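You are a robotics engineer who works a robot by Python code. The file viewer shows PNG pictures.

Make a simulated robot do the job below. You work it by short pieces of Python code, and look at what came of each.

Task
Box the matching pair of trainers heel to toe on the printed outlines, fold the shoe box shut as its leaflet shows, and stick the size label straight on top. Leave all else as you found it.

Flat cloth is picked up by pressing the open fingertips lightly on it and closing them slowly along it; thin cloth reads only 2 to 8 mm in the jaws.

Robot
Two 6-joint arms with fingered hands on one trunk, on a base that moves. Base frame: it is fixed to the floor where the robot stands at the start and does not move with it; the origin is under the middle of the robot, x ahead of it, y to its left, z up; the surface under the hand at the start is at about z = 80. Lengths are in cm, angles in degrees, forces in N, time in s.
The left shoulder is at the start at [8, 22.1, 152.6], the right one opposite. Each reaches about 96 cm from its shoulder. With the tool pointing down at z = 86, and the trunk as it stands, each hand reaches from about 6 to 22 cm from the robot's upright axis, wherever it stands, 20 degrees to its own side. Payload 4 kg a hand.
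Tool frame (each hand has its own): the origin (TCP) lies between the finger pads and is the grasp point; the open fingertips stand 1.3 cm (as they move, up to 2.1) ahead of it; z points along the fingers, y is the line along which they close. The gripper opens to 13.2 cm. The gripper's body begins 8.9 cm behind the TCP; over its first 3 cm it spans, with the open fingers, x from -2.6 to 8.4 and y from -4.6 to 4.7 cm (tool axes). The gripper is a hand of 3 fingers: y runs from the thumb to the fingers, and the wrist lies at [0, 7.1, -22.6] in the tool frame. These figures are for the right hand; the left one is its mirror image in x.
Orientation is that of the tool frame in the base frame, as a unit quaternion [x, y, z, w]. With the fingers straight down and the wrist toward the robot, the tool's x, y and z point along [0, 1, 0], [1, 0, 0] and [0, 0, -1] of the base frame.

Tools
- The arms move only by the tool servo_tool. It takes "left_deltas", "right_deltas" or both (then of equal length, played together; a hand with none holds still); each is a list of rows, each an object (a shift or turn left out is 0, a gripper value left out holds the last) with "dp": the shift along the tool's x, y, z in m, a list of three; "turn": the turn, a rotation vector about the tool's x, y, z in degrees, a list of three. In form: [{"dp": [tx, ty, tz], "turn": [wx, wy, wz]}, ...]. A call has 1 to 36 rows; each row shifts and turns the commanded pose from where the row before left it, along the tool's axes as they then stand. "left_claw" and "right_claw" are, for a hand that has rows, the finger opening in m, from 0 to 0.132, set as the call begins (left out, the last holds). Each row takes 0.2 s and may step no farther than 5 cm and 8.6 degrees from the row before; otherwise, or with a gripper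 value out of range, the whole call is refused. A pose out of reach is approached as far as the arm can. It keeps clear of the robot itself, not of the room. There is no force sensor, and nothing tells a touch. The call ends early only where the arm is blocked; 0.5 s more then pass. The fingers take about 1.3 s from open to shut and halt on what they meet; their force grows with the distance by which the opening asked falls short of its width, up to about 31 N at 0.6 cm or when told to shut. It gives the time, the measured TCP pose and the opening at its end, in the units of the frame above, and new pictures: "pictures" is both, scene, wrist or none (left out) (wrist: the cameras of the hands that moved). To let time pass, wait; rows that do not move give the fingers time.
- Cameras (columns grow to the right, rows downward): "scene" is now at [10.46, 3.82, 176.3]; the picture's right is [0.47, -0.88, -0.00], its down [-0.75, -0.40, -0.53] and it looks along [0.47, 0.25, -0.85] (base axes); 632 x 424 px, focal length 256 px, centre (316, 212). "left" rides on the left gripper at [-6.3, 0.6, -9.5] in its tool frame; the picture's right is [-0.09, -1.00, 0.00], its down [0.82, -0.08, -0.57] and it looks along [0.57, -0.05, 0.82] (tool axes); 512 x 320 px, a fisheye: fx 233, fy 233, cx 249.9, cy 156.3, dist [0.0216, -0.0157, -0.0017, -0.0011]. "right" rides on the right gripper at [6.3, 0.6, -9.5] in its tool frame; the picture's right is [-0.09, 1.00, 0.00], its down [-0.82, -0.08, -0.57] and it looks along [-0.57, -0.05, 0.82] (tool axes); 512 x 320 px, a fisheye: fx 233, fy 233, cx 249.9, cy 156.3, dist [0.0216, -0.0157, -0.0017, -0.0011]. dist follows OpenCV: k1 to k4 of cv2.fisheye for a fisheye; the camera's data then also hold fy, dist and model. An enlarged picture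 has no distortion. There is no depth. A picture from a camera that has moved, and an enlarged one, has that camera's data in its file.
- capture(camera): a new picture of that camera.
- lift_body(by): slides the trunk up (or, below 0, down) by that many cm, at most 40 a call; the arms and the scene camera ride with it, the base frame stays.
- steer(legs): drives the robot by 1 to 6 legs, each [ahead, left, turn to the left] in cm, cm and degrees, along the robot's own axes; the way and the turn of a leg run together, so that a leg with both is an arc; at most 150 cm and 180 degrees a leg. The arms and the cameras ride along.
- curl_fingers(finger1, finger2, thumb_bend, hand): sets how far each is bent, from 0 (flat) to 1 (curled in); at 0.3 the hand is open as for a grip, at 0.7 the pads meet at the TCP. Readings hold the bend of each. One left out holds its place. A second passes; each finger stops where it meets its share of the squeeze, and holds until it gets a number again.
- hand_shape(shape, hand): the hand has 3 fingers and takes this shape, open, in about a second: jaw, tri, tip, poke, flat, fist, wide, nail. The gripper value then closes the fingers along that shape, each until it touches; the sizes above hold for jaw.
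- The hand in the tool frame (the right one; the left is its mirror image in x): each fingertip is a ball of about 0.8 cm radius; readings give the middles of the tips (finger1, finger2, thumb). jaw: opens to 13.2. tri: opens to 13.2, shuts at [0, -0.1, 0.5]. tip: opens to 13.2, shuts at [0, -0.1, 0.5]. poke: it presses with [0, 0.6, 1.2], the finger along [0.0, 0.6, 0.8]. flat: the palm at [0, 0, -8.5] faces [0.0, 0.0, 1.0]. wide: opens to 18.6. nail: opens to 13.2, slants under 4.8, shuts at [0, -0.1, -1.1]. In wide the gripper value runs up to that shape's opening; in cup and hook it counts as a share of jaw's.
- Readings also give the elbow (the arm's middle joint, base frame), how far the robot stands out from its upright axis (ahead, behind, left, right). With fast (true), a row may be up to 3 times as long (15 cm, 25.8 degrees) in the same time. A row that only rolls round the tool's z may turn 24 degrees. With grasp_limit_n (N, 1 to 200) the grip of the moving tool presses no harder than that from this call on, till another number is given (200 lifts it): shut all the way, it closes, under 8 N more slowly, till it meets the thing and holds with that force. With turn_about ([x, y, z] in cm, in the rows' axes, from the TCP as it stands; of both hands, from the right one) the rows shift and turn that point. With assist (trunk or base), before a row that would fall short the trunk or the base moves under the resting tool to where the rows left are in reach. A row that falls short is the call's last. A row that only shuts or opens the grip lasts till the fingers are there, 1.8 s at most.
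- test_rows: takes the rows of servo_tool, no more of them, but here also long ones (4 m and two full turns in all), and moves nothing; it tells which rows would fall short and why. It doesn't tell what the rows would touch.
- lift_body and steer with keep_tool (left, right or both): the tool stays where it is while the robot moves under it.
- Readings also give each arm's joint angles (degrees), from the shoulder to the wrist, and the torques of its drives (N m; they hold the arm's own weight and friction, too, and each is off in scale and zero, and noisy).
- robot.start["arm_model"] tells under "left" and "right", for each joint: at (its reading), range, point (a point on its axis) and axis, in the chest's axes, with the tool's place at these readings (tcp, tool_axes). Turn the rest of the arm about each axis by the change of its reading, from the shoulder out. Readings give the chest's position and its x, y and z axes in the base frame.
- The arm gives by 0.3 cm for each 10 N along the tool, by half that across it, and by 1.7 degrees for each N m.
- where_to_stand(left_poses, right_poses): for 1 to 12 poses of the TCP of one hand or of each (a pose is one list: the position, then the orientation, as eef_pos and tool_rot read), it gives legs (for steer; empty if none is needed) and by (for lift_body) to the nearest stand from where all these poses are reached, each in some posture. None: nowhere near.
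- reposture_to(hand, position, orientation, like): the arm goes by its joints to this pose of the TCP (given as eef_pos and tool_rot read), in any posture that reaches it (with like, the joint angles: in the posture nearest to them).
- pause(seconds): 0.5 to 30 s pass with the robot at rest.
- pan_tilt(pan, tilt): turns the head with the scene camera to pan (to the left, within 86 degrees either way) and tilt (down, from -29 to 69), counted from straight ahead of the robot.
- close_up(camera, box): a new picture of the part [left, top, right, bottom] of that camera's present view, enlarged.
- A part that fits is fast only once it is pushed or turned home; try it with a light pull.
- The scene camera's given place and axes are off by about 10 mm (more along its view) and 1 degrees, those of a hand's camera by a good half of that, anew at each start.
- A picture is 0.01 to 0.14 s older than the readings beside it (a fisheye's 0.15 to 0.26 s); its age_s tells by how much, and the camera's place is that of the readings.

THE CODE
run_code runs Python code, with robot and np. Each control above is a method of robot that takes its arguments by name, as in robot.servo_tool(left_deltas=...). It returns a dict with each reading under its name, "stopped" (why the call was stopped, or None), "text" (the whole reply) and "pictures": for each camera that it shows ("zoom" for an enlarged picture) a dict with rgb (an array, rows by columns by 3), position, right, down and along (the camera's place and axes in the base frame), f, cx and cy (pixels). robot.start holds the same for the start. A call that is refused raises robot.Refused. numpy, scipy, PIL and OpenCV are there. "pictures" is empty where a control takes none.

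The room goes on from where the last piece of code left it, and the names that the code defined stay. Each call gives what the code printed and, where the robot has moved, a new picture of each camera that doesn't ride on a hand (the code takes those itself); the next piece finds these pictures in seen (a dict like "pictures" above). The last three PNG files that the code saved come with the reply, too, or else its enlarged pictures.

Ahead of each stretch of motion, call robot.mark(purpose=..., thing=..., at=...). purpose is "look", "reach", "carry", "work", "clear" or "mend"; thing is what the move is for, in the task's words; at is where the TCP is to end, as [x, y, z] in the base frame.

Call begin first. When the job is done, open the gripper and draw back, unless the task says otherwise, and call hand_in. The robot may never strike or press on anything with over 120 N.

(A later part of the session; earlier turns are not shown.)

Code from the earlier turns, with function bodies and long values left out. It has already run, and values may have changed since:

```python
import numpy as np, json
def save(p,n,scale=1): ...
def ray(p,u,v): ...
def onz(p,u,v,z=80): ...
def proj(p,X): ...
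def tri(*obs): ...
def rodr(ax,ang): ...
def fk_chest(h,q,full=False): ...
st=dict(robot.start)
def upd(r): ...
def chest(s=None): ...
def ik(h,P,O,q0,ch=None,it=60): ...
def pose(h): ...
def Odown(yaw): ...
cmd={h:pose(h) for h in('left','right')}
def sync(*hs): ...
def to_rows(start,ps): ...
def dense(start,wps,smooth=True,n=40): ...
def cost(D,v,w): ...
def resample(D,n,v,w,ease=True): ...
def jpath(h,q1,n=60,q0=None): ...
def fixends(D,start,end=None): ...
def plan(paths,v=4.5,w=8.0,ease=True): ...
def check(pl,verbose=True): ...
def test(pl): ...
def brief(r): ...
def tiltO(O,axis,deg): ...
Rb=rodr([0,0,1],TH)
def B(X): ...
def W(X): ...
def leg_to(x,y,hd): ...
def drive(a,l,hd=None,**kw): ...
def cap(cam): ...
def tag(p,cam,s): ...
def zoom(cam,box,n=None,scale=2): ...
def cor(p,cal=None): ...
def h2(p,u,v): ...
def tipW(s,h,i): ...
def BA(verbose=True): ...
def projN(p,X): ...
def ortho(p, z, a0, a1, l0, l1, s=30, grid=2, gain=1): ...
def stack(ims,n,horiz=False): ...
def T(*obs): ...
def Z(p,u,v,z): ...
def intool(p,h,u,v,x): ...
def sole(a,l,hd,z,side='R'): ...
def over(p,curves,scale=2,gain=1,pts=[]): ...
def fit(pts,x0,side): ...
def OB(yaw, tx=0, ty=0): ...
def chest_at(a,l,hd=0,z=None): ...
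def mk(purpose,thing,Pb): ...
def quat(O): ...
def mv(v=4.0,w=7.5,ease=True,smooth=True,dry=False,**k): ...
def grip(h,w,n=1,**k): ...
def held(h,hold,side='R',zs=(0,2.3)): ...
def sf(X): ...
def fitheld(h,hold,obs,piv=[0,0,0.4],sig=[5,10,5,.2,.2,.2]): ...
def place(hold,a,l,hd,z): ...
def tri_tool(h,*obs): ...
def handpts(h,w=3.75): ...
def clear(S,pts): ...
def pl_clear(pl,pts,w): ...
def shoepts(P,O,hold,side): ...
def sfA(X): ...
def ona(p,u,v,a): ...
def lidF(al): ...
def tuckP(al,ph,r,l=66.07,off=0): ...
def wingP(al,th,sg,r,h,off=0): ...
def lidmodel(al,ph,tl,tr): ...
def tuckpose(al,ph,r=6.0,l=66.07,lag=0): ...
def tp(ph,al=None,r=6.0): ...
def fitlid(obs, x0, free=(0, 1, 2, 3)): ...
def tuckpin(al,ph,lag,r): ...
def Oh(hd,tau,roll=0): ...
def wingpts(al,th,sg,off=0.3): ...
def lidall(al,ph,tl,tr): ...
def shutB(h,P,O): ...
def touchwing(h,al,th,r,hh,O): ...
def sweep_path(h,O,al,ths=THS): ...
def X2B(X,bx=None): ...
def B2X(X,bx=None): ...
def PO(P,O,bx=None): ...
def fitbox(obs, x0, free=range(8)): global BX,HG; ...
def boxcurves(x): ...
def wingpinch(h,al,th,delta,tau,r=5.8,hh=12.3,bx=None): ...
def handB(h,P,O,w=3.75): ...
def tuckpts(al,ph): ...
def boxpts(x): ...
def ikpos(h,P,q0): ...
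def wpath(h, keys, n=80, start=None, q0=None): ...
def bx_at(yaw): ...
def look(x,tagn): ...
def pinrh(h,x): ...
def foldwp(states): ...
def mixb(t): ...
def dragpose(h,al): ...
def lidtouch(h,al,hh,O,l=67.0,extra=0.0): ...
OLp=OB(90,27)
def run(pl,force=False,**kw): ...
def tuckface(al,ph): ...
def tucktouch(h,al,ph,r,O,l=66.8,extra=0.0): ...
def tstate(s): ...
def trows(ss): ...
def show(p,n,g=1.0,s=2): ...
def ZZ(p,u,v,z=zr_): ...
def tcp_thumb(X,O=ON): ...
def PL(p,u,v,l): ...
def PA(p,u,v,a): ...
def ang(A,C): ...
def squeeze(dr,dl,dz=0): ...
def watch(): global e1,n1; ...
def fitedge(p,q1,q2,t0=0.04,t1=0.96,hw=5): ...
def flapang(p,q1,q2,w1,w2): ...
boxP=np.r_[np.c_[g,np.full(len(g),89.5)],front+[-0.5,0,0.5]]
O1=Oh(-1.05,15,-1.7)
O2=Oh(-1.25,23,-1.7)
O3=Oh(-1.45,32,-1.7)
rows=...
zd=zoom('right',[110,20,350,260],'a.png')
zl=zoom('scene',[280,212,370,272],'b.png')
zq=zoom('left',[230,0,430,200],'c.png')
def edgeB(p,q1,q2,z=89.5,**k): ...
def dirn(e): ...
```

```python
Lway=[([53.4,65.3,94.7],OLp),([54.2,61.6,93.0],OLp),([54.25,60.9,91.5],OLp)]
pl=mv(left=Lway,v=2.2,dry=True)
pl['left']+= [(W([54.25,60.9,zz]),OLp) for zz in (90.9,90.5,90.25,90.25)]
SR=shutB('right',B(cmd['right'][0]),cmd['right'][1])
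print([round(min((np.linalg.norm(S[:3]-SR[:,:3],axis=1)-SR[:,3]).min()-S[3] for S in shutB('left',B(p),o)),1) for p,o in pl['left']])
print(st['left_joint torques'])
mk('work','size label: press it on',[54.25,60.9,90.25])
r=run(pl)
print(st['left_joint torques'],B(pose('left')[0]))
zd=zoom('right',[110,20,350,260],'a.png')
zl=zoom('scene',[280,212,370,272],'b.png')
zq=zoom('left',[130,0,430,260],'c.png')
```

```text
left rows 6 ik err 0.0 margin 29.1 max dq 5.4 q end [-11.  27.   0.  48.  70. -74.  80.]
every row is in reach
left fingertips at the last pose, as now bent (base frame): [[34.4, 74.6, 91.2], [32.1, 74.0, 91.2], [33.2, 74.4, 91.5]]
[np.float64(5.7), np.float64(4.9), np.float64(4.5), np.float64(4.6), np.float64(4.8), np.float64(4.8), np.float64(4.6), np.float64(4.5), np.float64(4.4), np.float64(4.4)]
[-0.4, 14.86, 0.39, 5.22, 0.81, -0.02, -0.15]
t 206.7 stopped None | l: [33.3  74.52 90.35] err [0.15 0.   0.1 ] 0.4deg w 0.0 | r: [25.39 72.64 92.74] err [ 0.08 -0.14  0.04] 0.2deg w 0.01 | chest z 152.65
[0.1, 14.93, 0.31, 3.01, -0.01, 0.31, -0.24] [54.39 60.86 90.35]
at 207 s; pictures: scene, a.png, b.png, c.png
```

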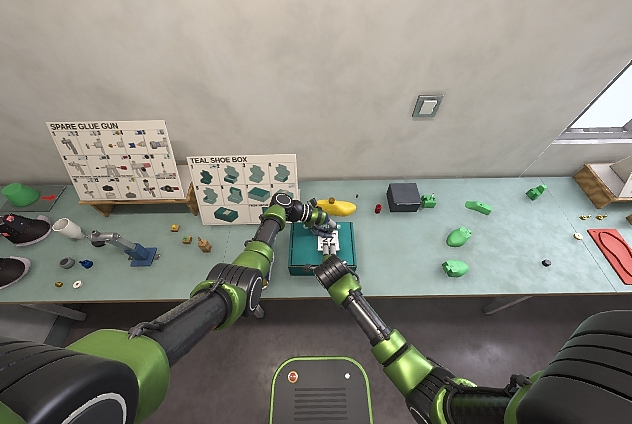

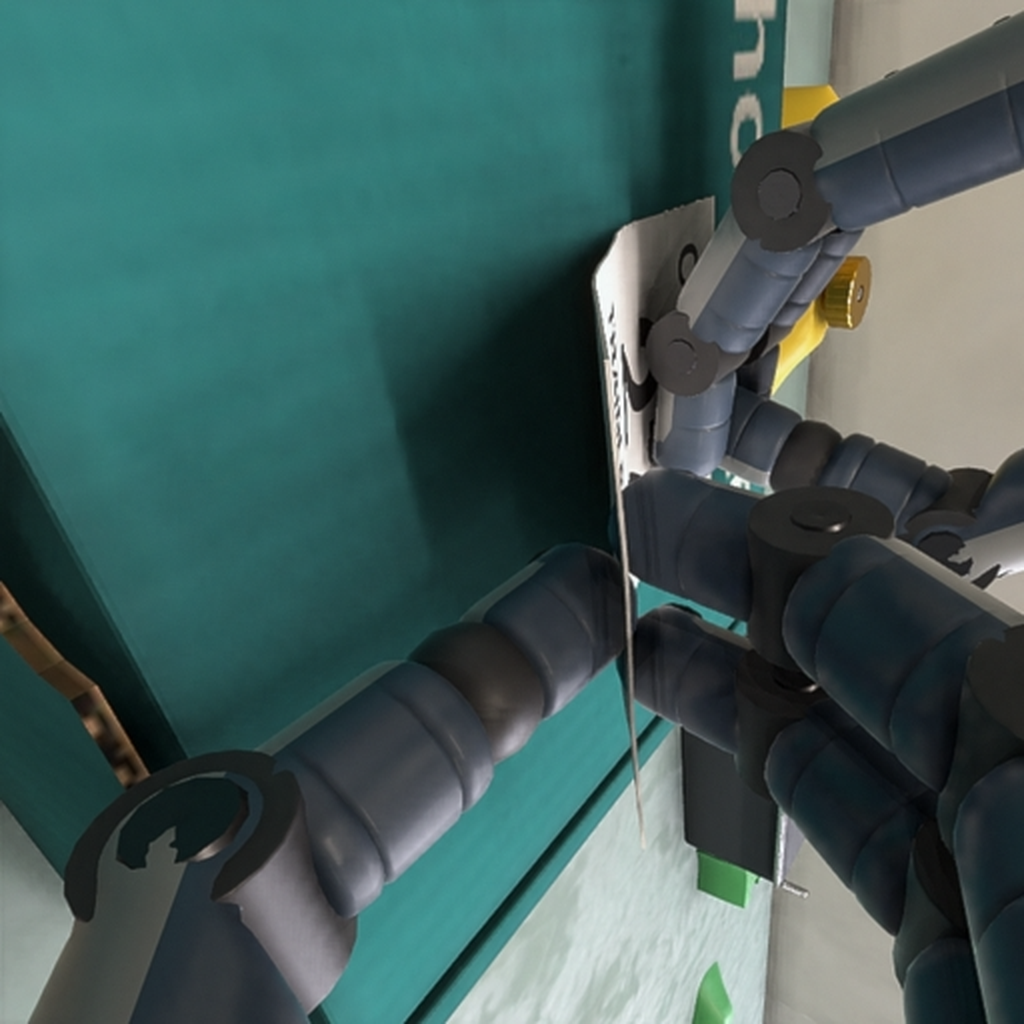

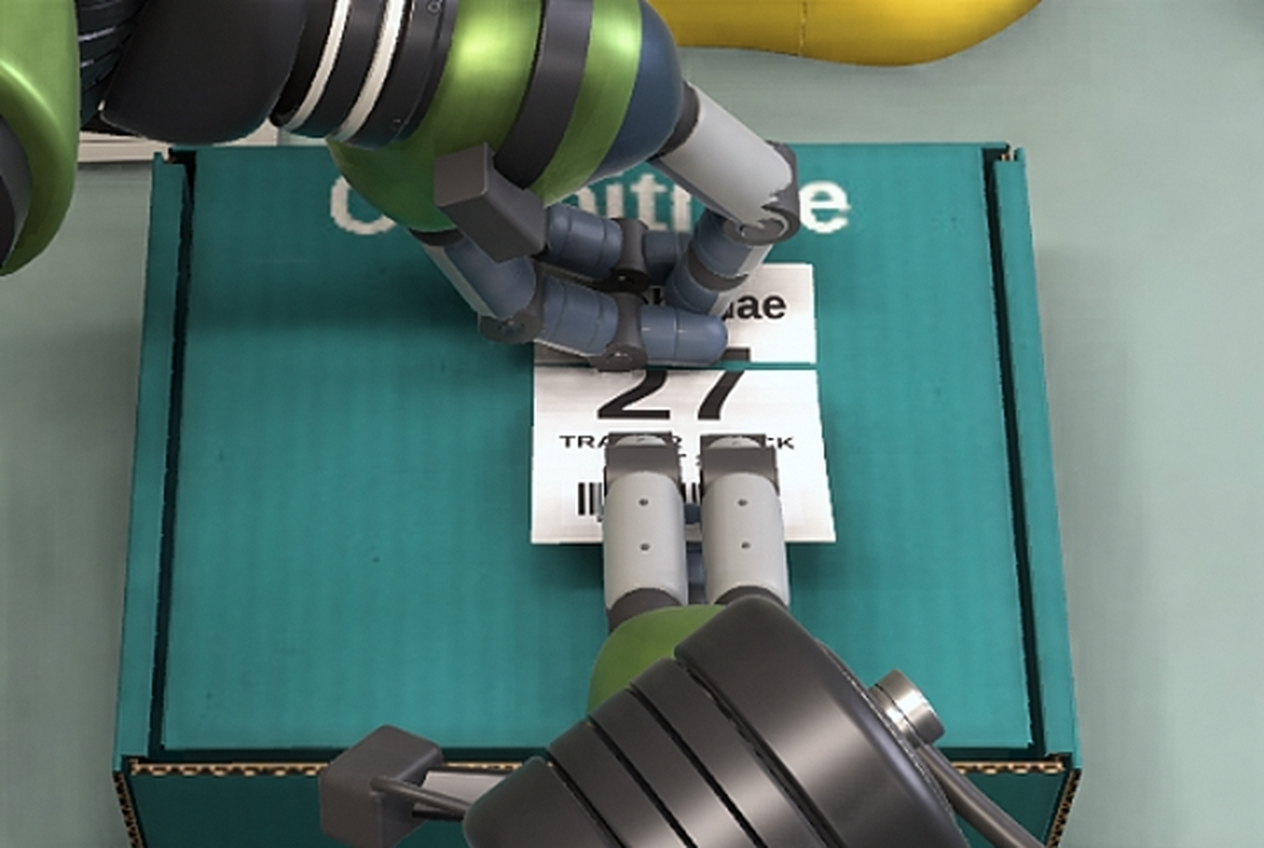

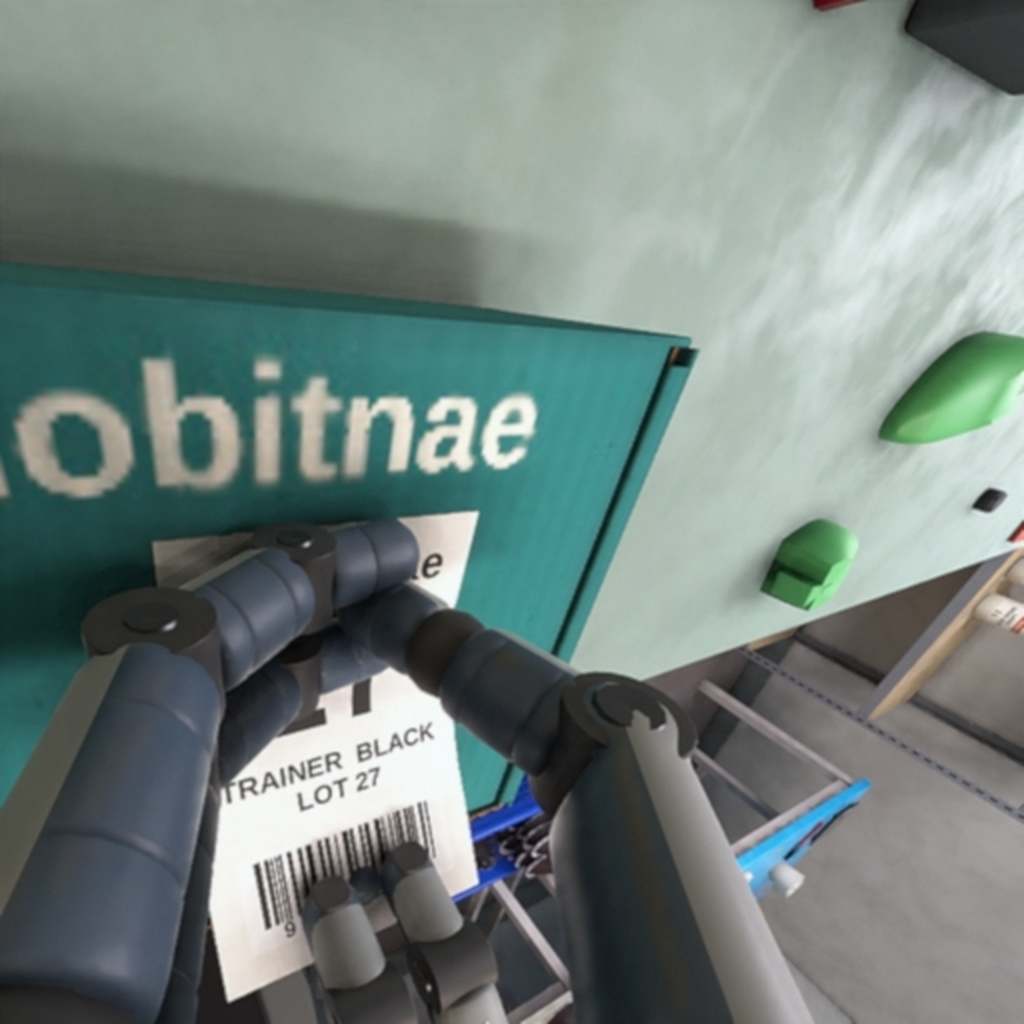

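```python
P0=B(cmd['right'][0])
rows=[(P0+np.array(o),O3) for o in [(0,0,0.0),(0,0,0.05),(-0.4,0,0.2),(-1.2,0,0.35),(-2.3,0,0.5),(-3.6,-0.2,0.8),(-4.9,-0.8,1.4),(-5.9,-1.7,2.2),(-6.3,-2.3,2.7)]]
print([clear(handB('right',p,o,1.5)[18:],boxP)[0] for p,o in rows])
mk('clear','size label',rows[-1][0])
r=run({'right':[(W(p),o) for p,o in rows]},right_claw=0.015)
zd=zoom('right',[110,0,350,240],'a.png')
zl=zoom('scene',[280,212,370,272],'b.png')
zq=zoom('left',[130,0,430,260],'c.png')
```

```text
[0.53, 0.58, 0.73, 0.92, 1.11, 1.59, 2.31, 3.32, 3.92]
t 209.9 stopped None | l: [33.26 74.63 90.37] err [0.11 0.11 0.12] 0.3deg w 0.0 | r: [19.92 68.55 95.39] err [-0.08 -0.12 -0.01] 0.1deg w 1.38 | chest z 152.67
at 210 s; pictures: scene, a.png, b.png, c.png
```

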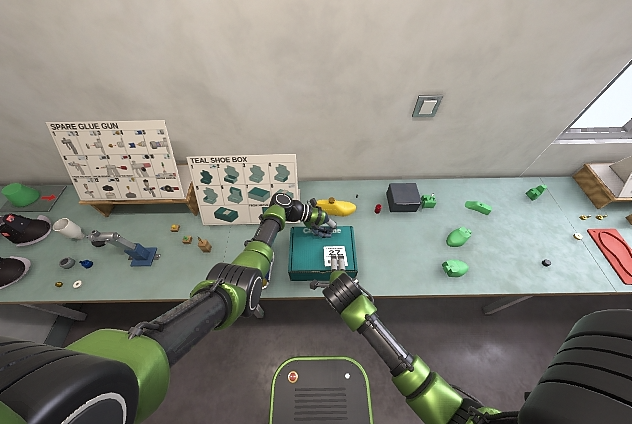

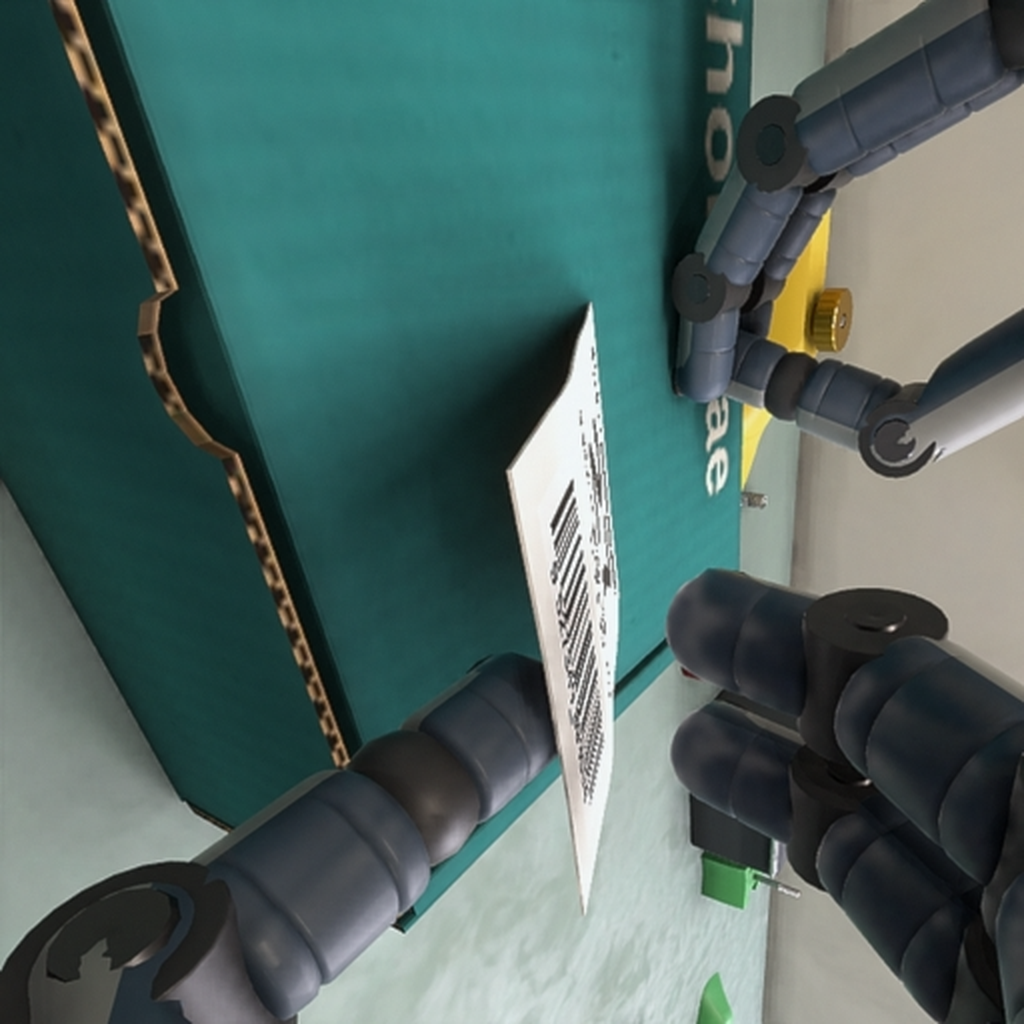

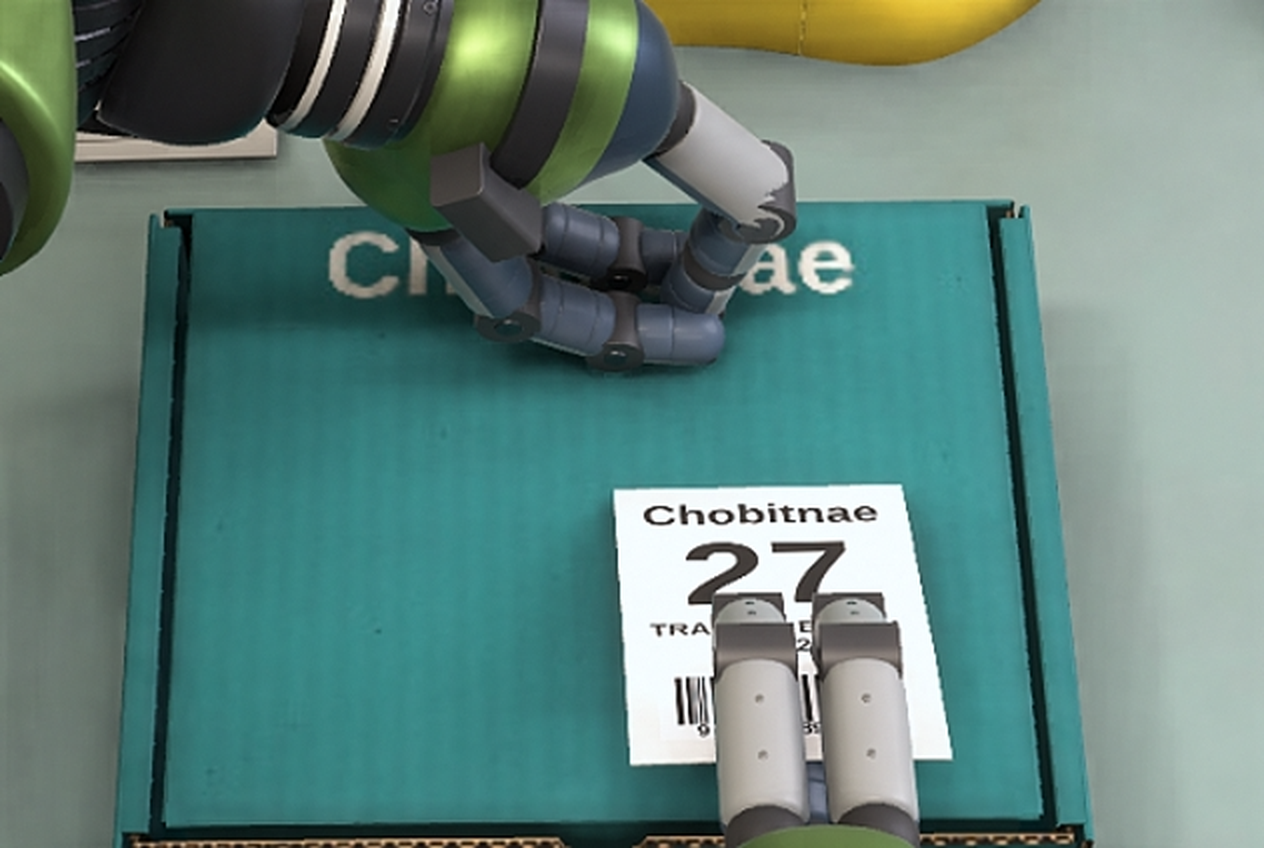

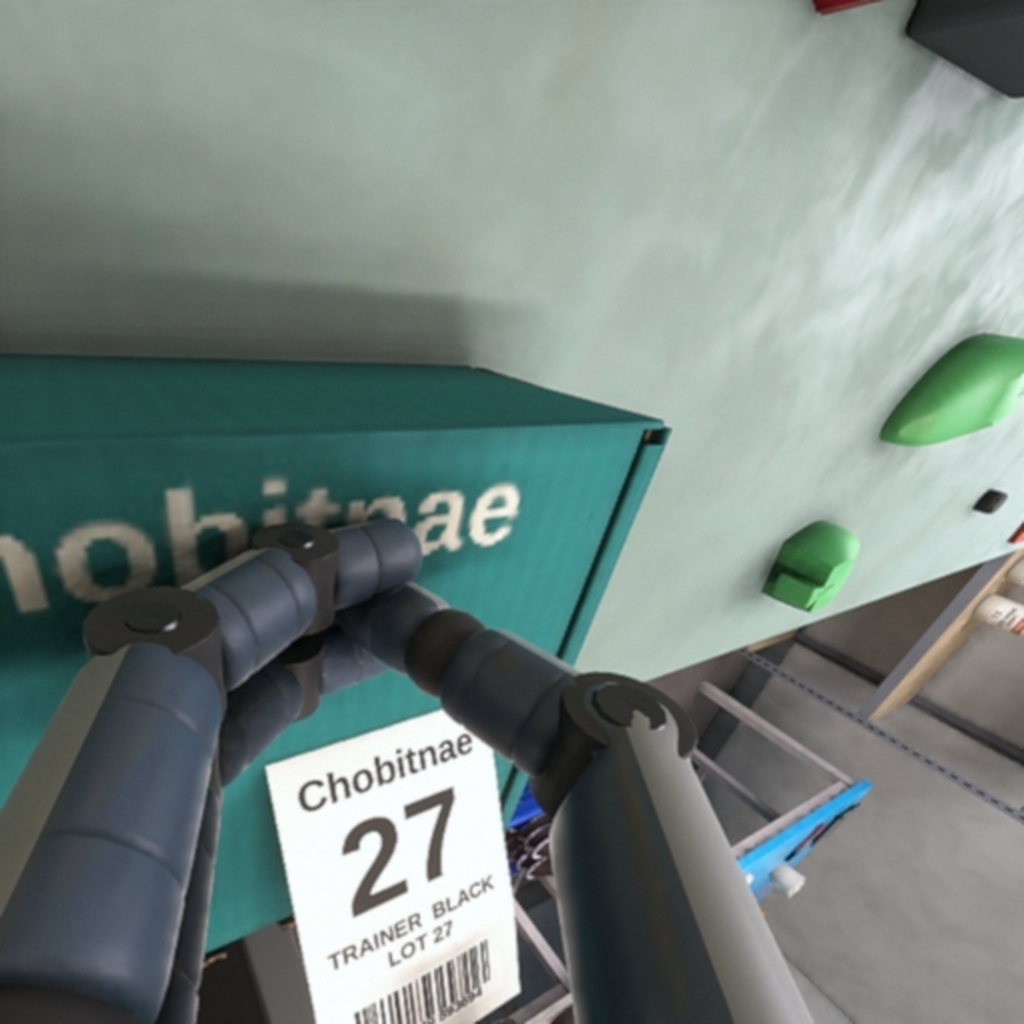

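```python
r=robot.capture(camera='right'); print({k:r[k] for k in ('right_gripper_width','right_fingertips','right_bend','clock') if k in r})
print(st['right_fingertips'],st['right_bend'],st['left_joint torques'],st['left_fingertips'])
for k,(a_,b_) in {'FL':((510,470),(631,765)),'FR':((585,914),(953,759)),'BL':((590,303),(613,490))}.items():
    print(k,T(h2(zd,*a_),h2(zl,*b_)))
print('BL',T(h2(zq,265,765),h2(zl,613,490)))
for q in [(510,470),(535,435),(555,405),(568,385),(575,360),(590,303)]: print(np.round(PL(zd,*q,63.1),2))
P,O=pose('right'); print([np.round(B(P+O@np.array(t)),2) for t in st['right_fingertips']])
zk=zoom('right',[205,60,275,190],'a.png')
zk2=zoom('left',[190,170,310,320],'b.png')
zk3=zoom('scene',[315,238,355,274],'c.png')
```

```text
{}
[[1.11, 1.62, 0.48], [-1.12, 1.54, 0.63], [-0.04, -1.57, 0.37]] [0.65, 0.65, 0.66] [-1.17, 15.19, 0.2, 3.65, 0.16, 0.24, -0.17] [[-1.26, -0.1, 0.29], [1.14, 0.15, 0.23], [0.04, -0.04, 0.0]]
FL (array([39.22, 62.93, 94.61]), [0.14, 0.14])
FR (array([38.89, 55.38, 95.13]), [0.21, 0.21])
BL (array([49.34, 63.05, 88.9 ]), [0.05, 0.05])
BL (array([49.02, 63.14, 89.58]), [0.02, 0.02])
[38.49 63.1  95.18]
[39.63 63.1  94.65]
[40.86 63.1  94.05]
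[41.85 63.1  93.57]
[43.33 63.1  92.66]
[48.7  63.1  89.33]
[array([41.11, 60.37, 96.48]), array([41.17, 58.13, 96.39]), array([39.31, 59.17, 93.86])]
at 210 s; pictures: a.png, b.png, c.png
```

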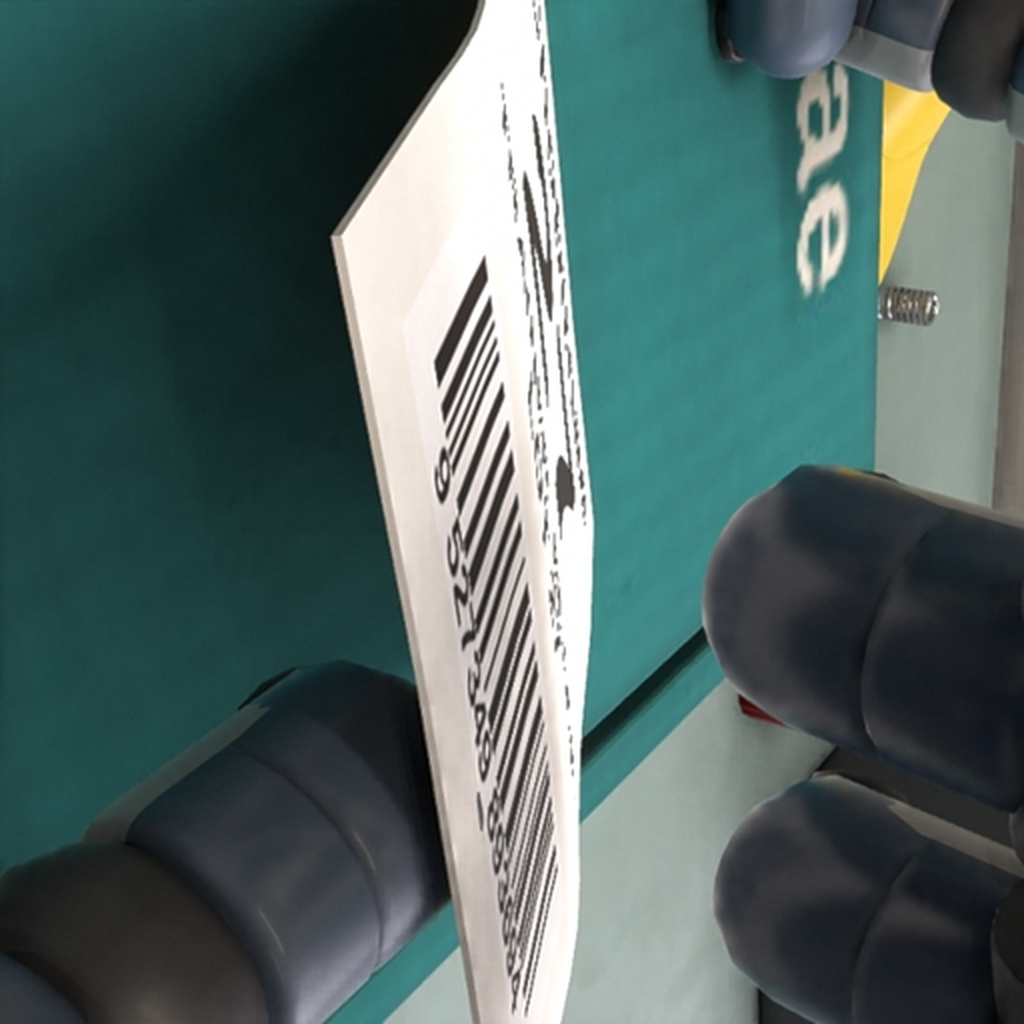

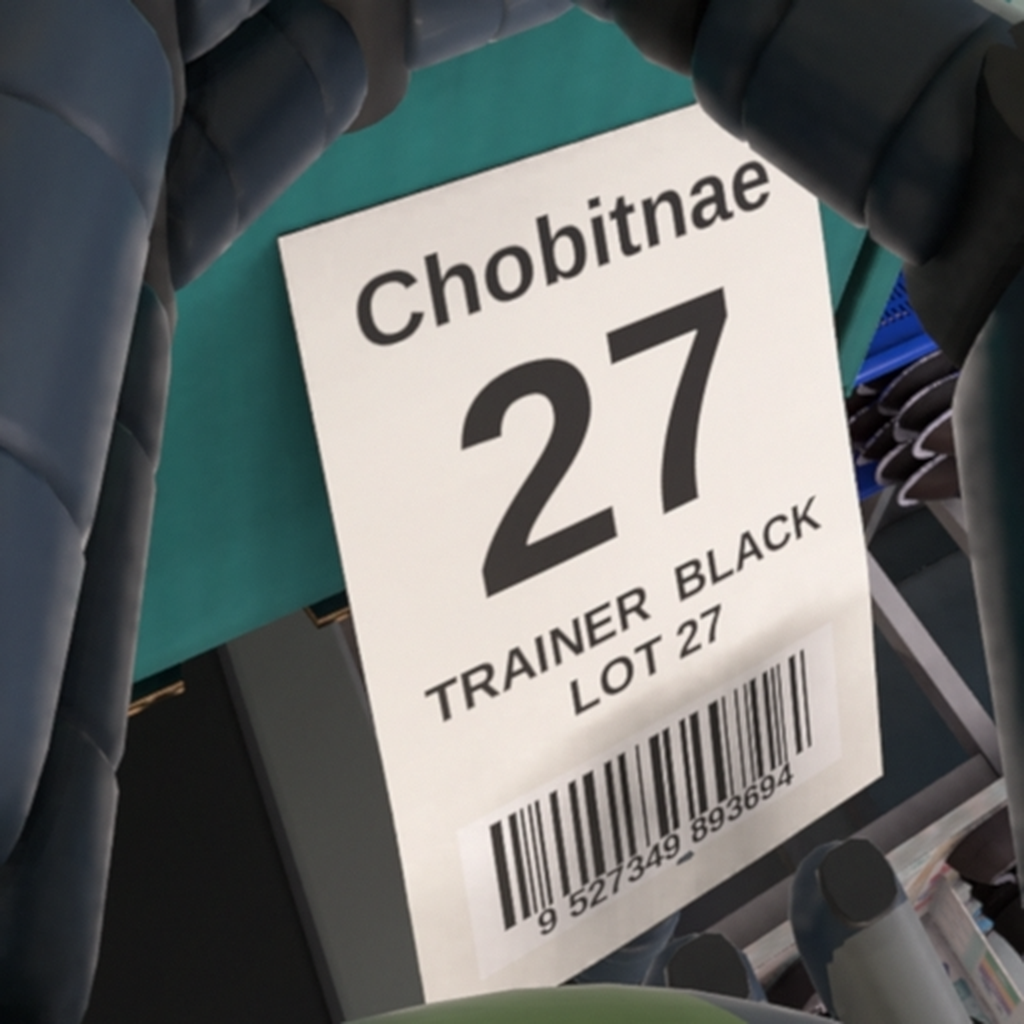

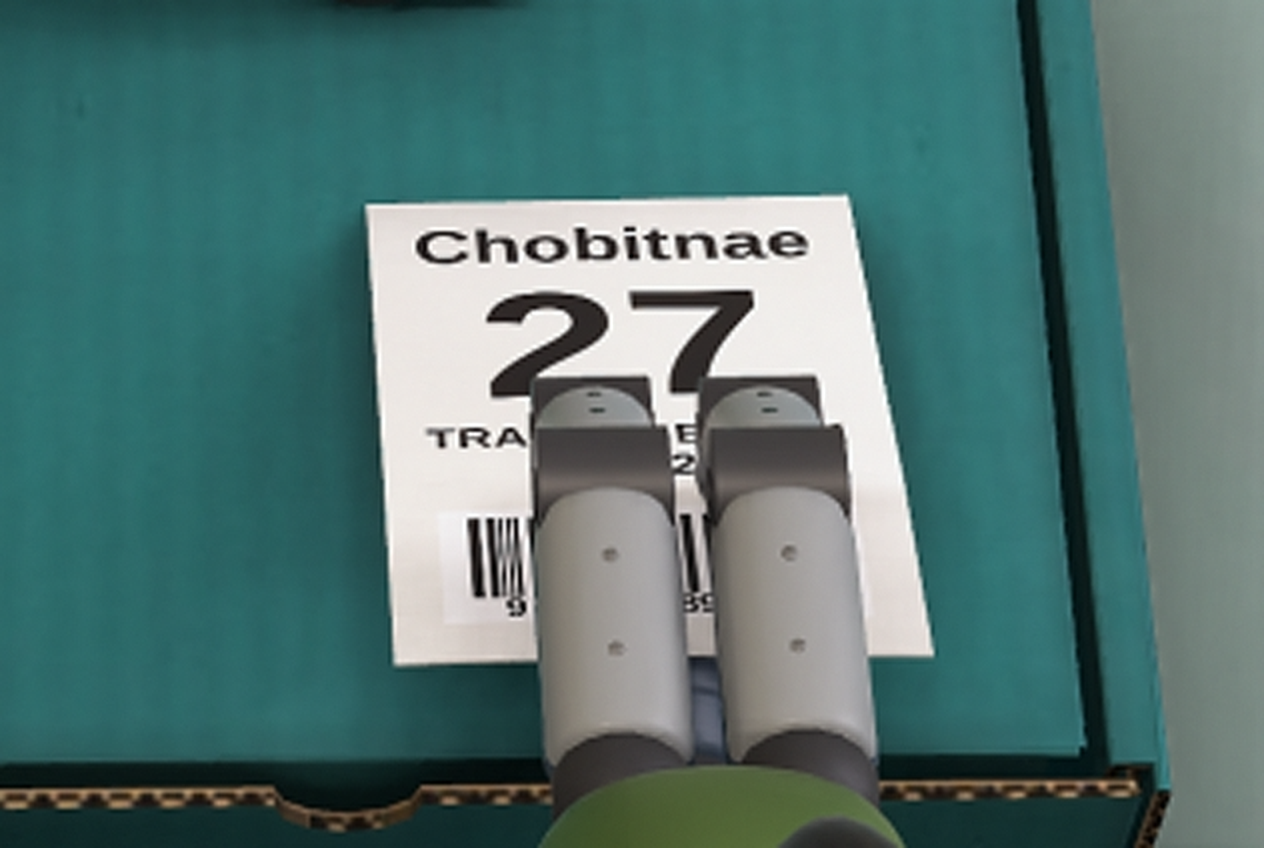

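```python
Lway=[([54.2,61.2,92.2],OLp),([53.2,64.5,94.4],OLp),([51.5,68.8,95.0],OLp)]
pl=mv(left=Lway,v=2.2,dry=True)
pl['right']=[cmd['right']]*len(pl['left'])
mk('mend','size label: came away with the thumb, pinch it again',B(cmd['right'][0]))
r=run(pl,right_claw=0.0,grasp_limit_n=4)
print(st['right_fingertips'],st['right_bend'])
zd=zoom('right',[110,0,350,240],'a.png')
zl=zoom('scene',[280,218,370,278],'b.png')
zq=zoom('left',[130,0,430,260],'c.png')
```

```text
left rows 6 ik err 0.02 margin 28.6 max dq 6.9 q end [ -2.  18.   0.  68.  67. -86.  87.]
every row is in reach
left fingertips at the last pose, as now bent (base frame): [[29.4, 81.3, 94.8], [27.1, 80.7, 94.8], [28.2, 81.1, 95.0]]
t 211.6 stopped None | l: [28.01 81.13 95.  ] err [-0.12 -0.08 -0.  ] 0.3deg w 0.0 | r: [19.91 68.6  95.4 ] err [-0.09 -0.07  0.  ] 0.2deg w 0.33 | chest z 152.67
[[1.26, 0.52, 0.34], [-1.2, 0.43, 0.53], [0.05, -1.15, 0.35]] [0.71, 0.72, 0.67]
at 215 s; pictures: scene, a.png, b.png, c.png
```

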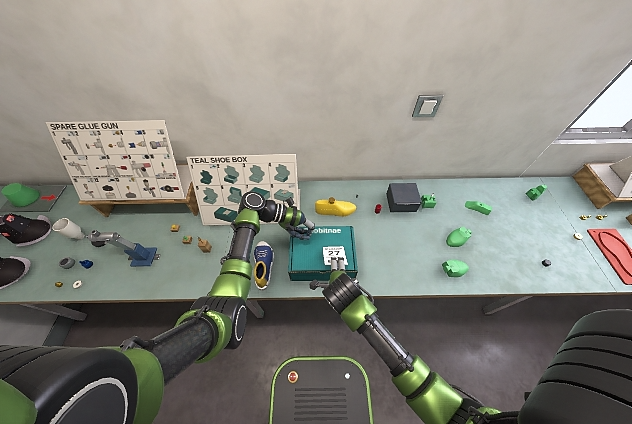

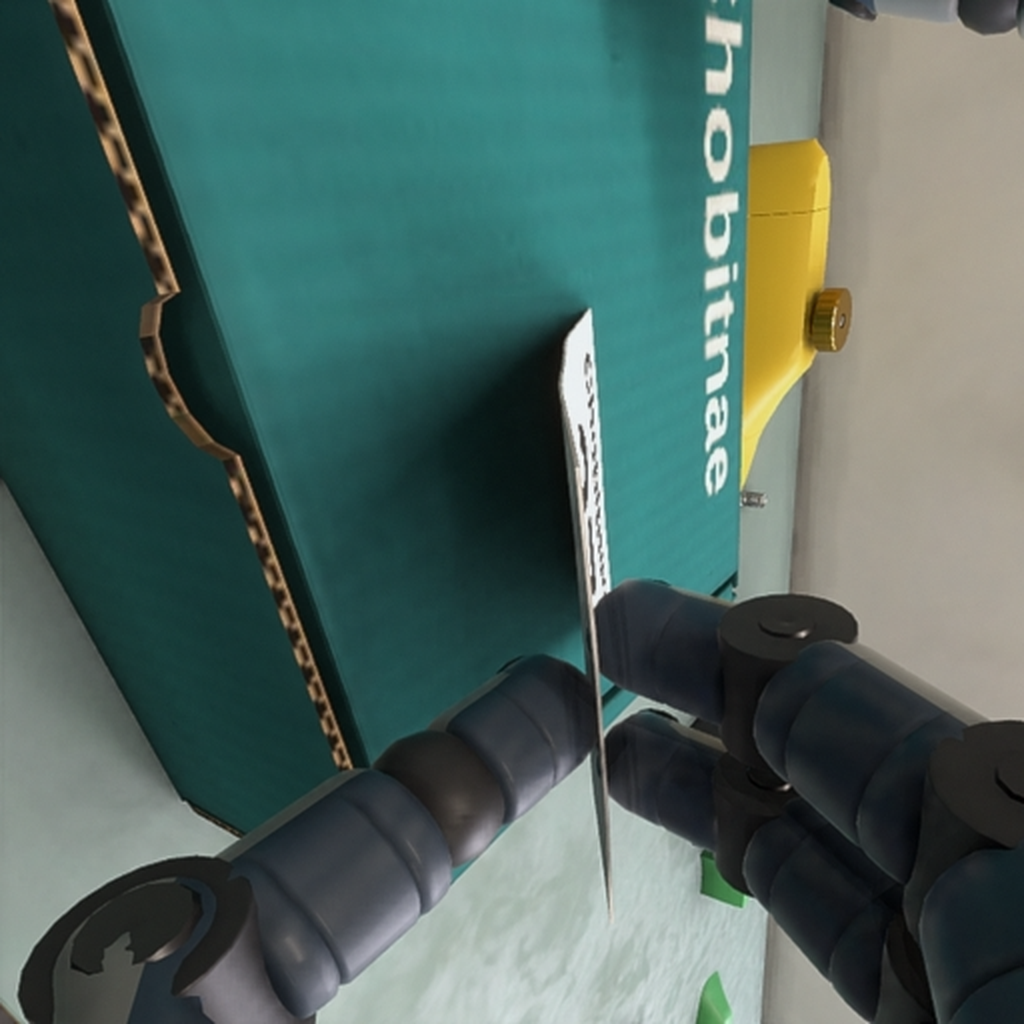

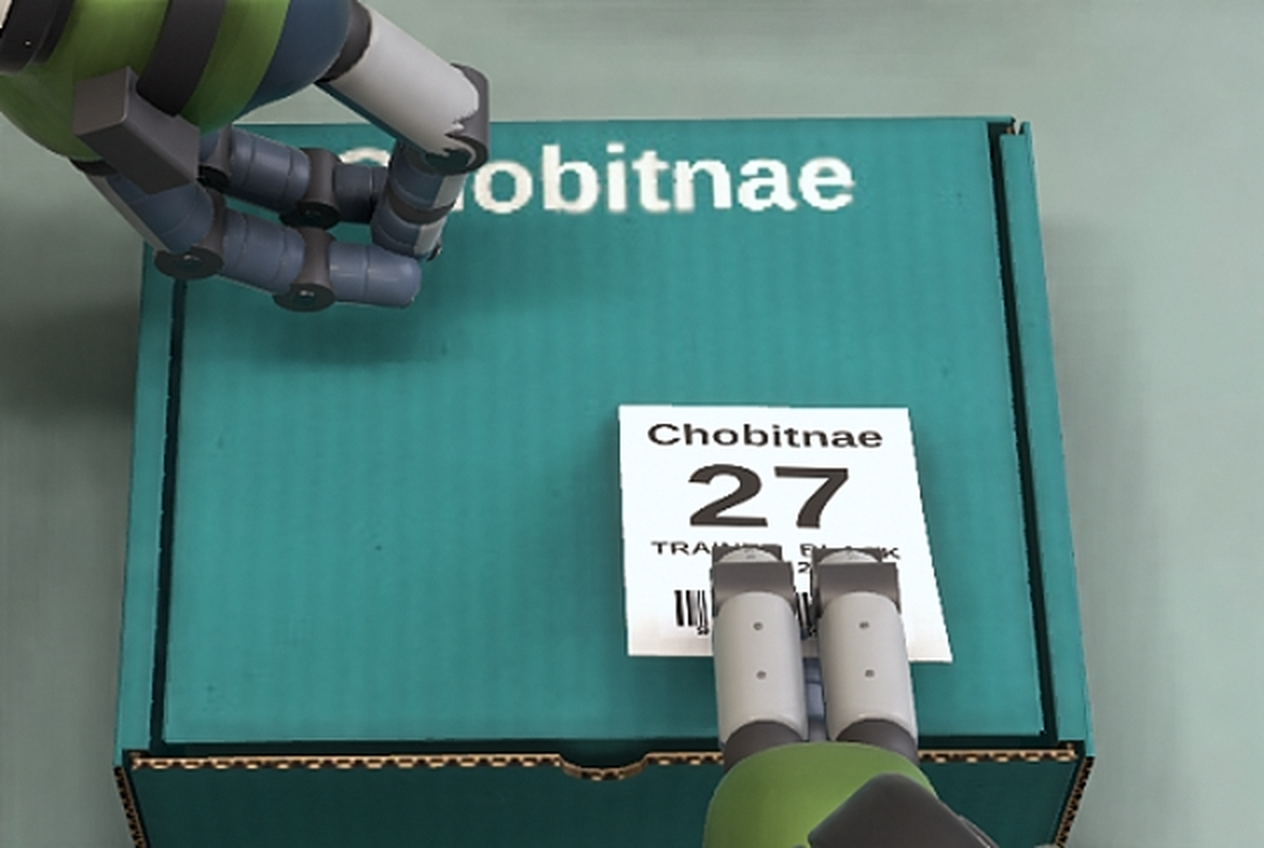

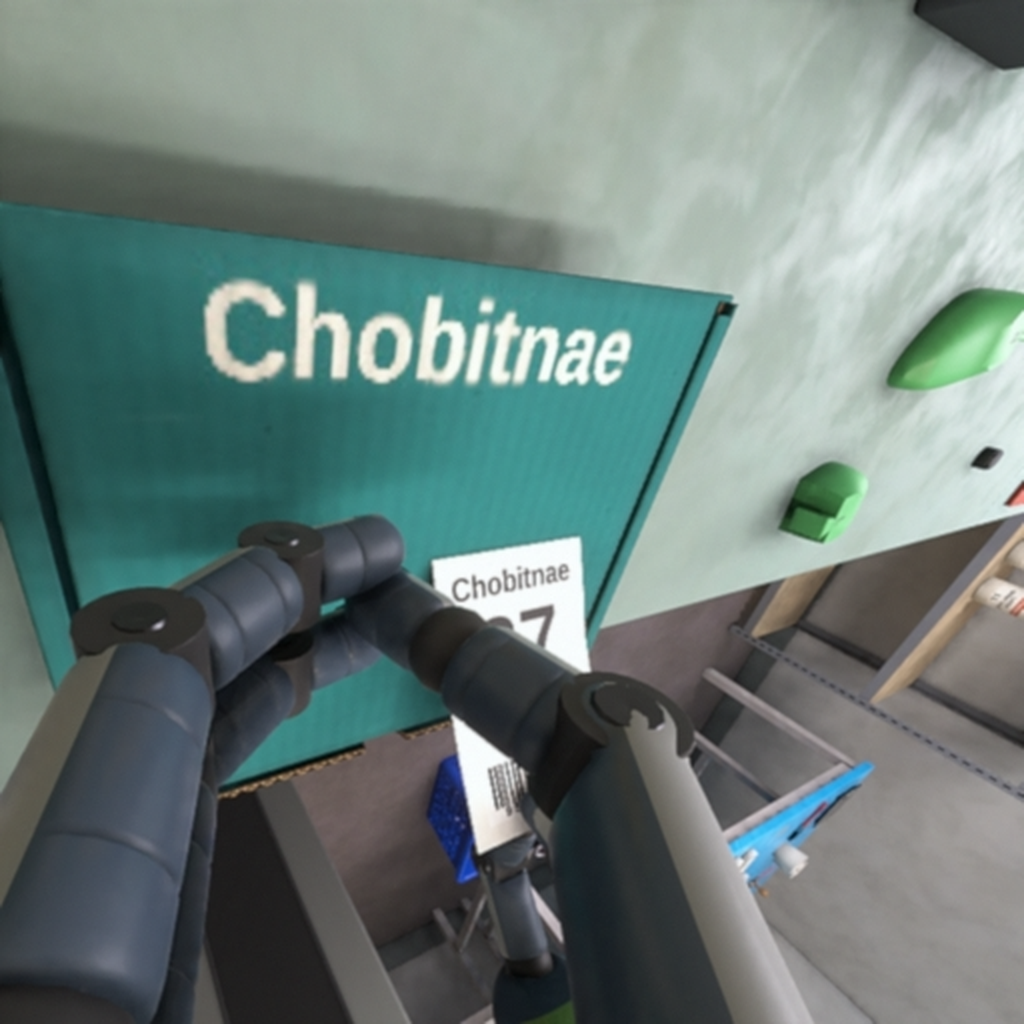

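```python
for nm,p,q1,q2 in [('label far (scene)',zl,(619,405),(907,408)),('lid back (scene)',zl,(500,122),(985,117)),('lid front (scene)',zl,(170,740),(690,737)),('label far (left)',zq,(432,561),(579,537)),('lid back (left)',zq,(10,204),(715,294))]:
    e=edgeB(p,q1,q2,hw=3); print(nm,e,dirn(e))
print('scene box', [np.round(Z(*h2(zl,u,v),89.45),2).tolist() for u,v in [(985,117),(1043,734),(164,741),(113,767),(1094,756),(1030,122)]])
print('BL',T(h2(zq,432,561),h2(zl,619,405)),'BR',T(h2(zq,579,537),h2(zl,907,408)),'FL',T(h2(zq,476,854),h2(zl,628,654)),np.round(Z(*h2(zl,951,661),95.5),2))
```

```text
label far (scene) (array([49.1 , 62.97]), array([48.86, 55.36])) -1.81
lid back (scene) (array([57.9 , 66.02]), array([57.79, 52.52])) -0.47
lid front (scene) (array([39.98, 74.51]), array([39.88, 61.47])) -0.44
label far (left) (array([48.72, 62.96]), array([48.64, 55.28])) -0.6
lid back (left) (array([57.95, 74.2 ]), array([57.75, 52.61])) -0.53
scene box [[57.8, 52.52, 89.45], [39.83, 52.63, 89.45], [40.04, 74.66, 89.45], [39.38, 75.91, 89.45], [39.24, 51.42, 89.45], [57.61, 51.28, 89.45]]
BL (array([48.91, 63.06, 89.77]), [0.1, 0.1]) BR (array([48.75, 55.42, 89.67]), [0.06, 0.06]) FL (array([39.37, 63.24, 96.03]), [0.11, 0.11]) [39.34 55.52 95.5 ]
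at 215 s; pictures: none, as the robot has not moved
```

```python
def OL_(t): return Oh(np.interp(t,[15,32],[-0.4,-0.8]),t,-1.7)
rows=[((40.0,59.35,95.9),28),((40.5,59.55,96.5),22),((41.9,60.2,96.7),17),((43.6,60.95,96.4),15),((45.0,61.35,95.8),15),((45.5,61.42,95.0),15),((45.45,61.42,94.45),16.5),((45.15,61.43,93.95),20),((44.8,61.44,93.4),25),((44.55,61.45,92.9),30),((44.45,61.45,92.65),32)]
boxP2=boxP+[-1.3,0,0]
print([clear(handB('right',p,OL_(t),0)[18:],boxP2)[0] for p,t in rows])
mk('mend','size label: lay it on its place again',rows[-1][0])
r=run({'right':[(W(p),OL_(t)) for p,t in rows]})
print(st['right_fingertips'])
zd=zoom('right',[110,20,350,260],'a.png')
zl=zoom('scene',[280,218,370,278],'b.png')
zq=zoom('left',[230,0,430,200],'c.png')
```

```text
[4.52, 4.67, 4.08, 3.01, 1.9, 1.03, 0.66, 0.7, 0.77, 0.84, 0.78]
t 218.6 stopped None | l: [28.05 81.14 94.97] err [-0.08 -0.07 -0.03] 0.3deg w 0.0 | r: [23.58 71.99 92.56] err [-0.07 -0.07 -0.09] 0.3deg w 0.03 | chest z 152.7
[[1.22, 0.52, 0.44], [-1.19, 0.27, 0.45], [0.05, -1.15, 0.35]]
at 222 s; pictures: scene, a.png, b.png, c.png
```

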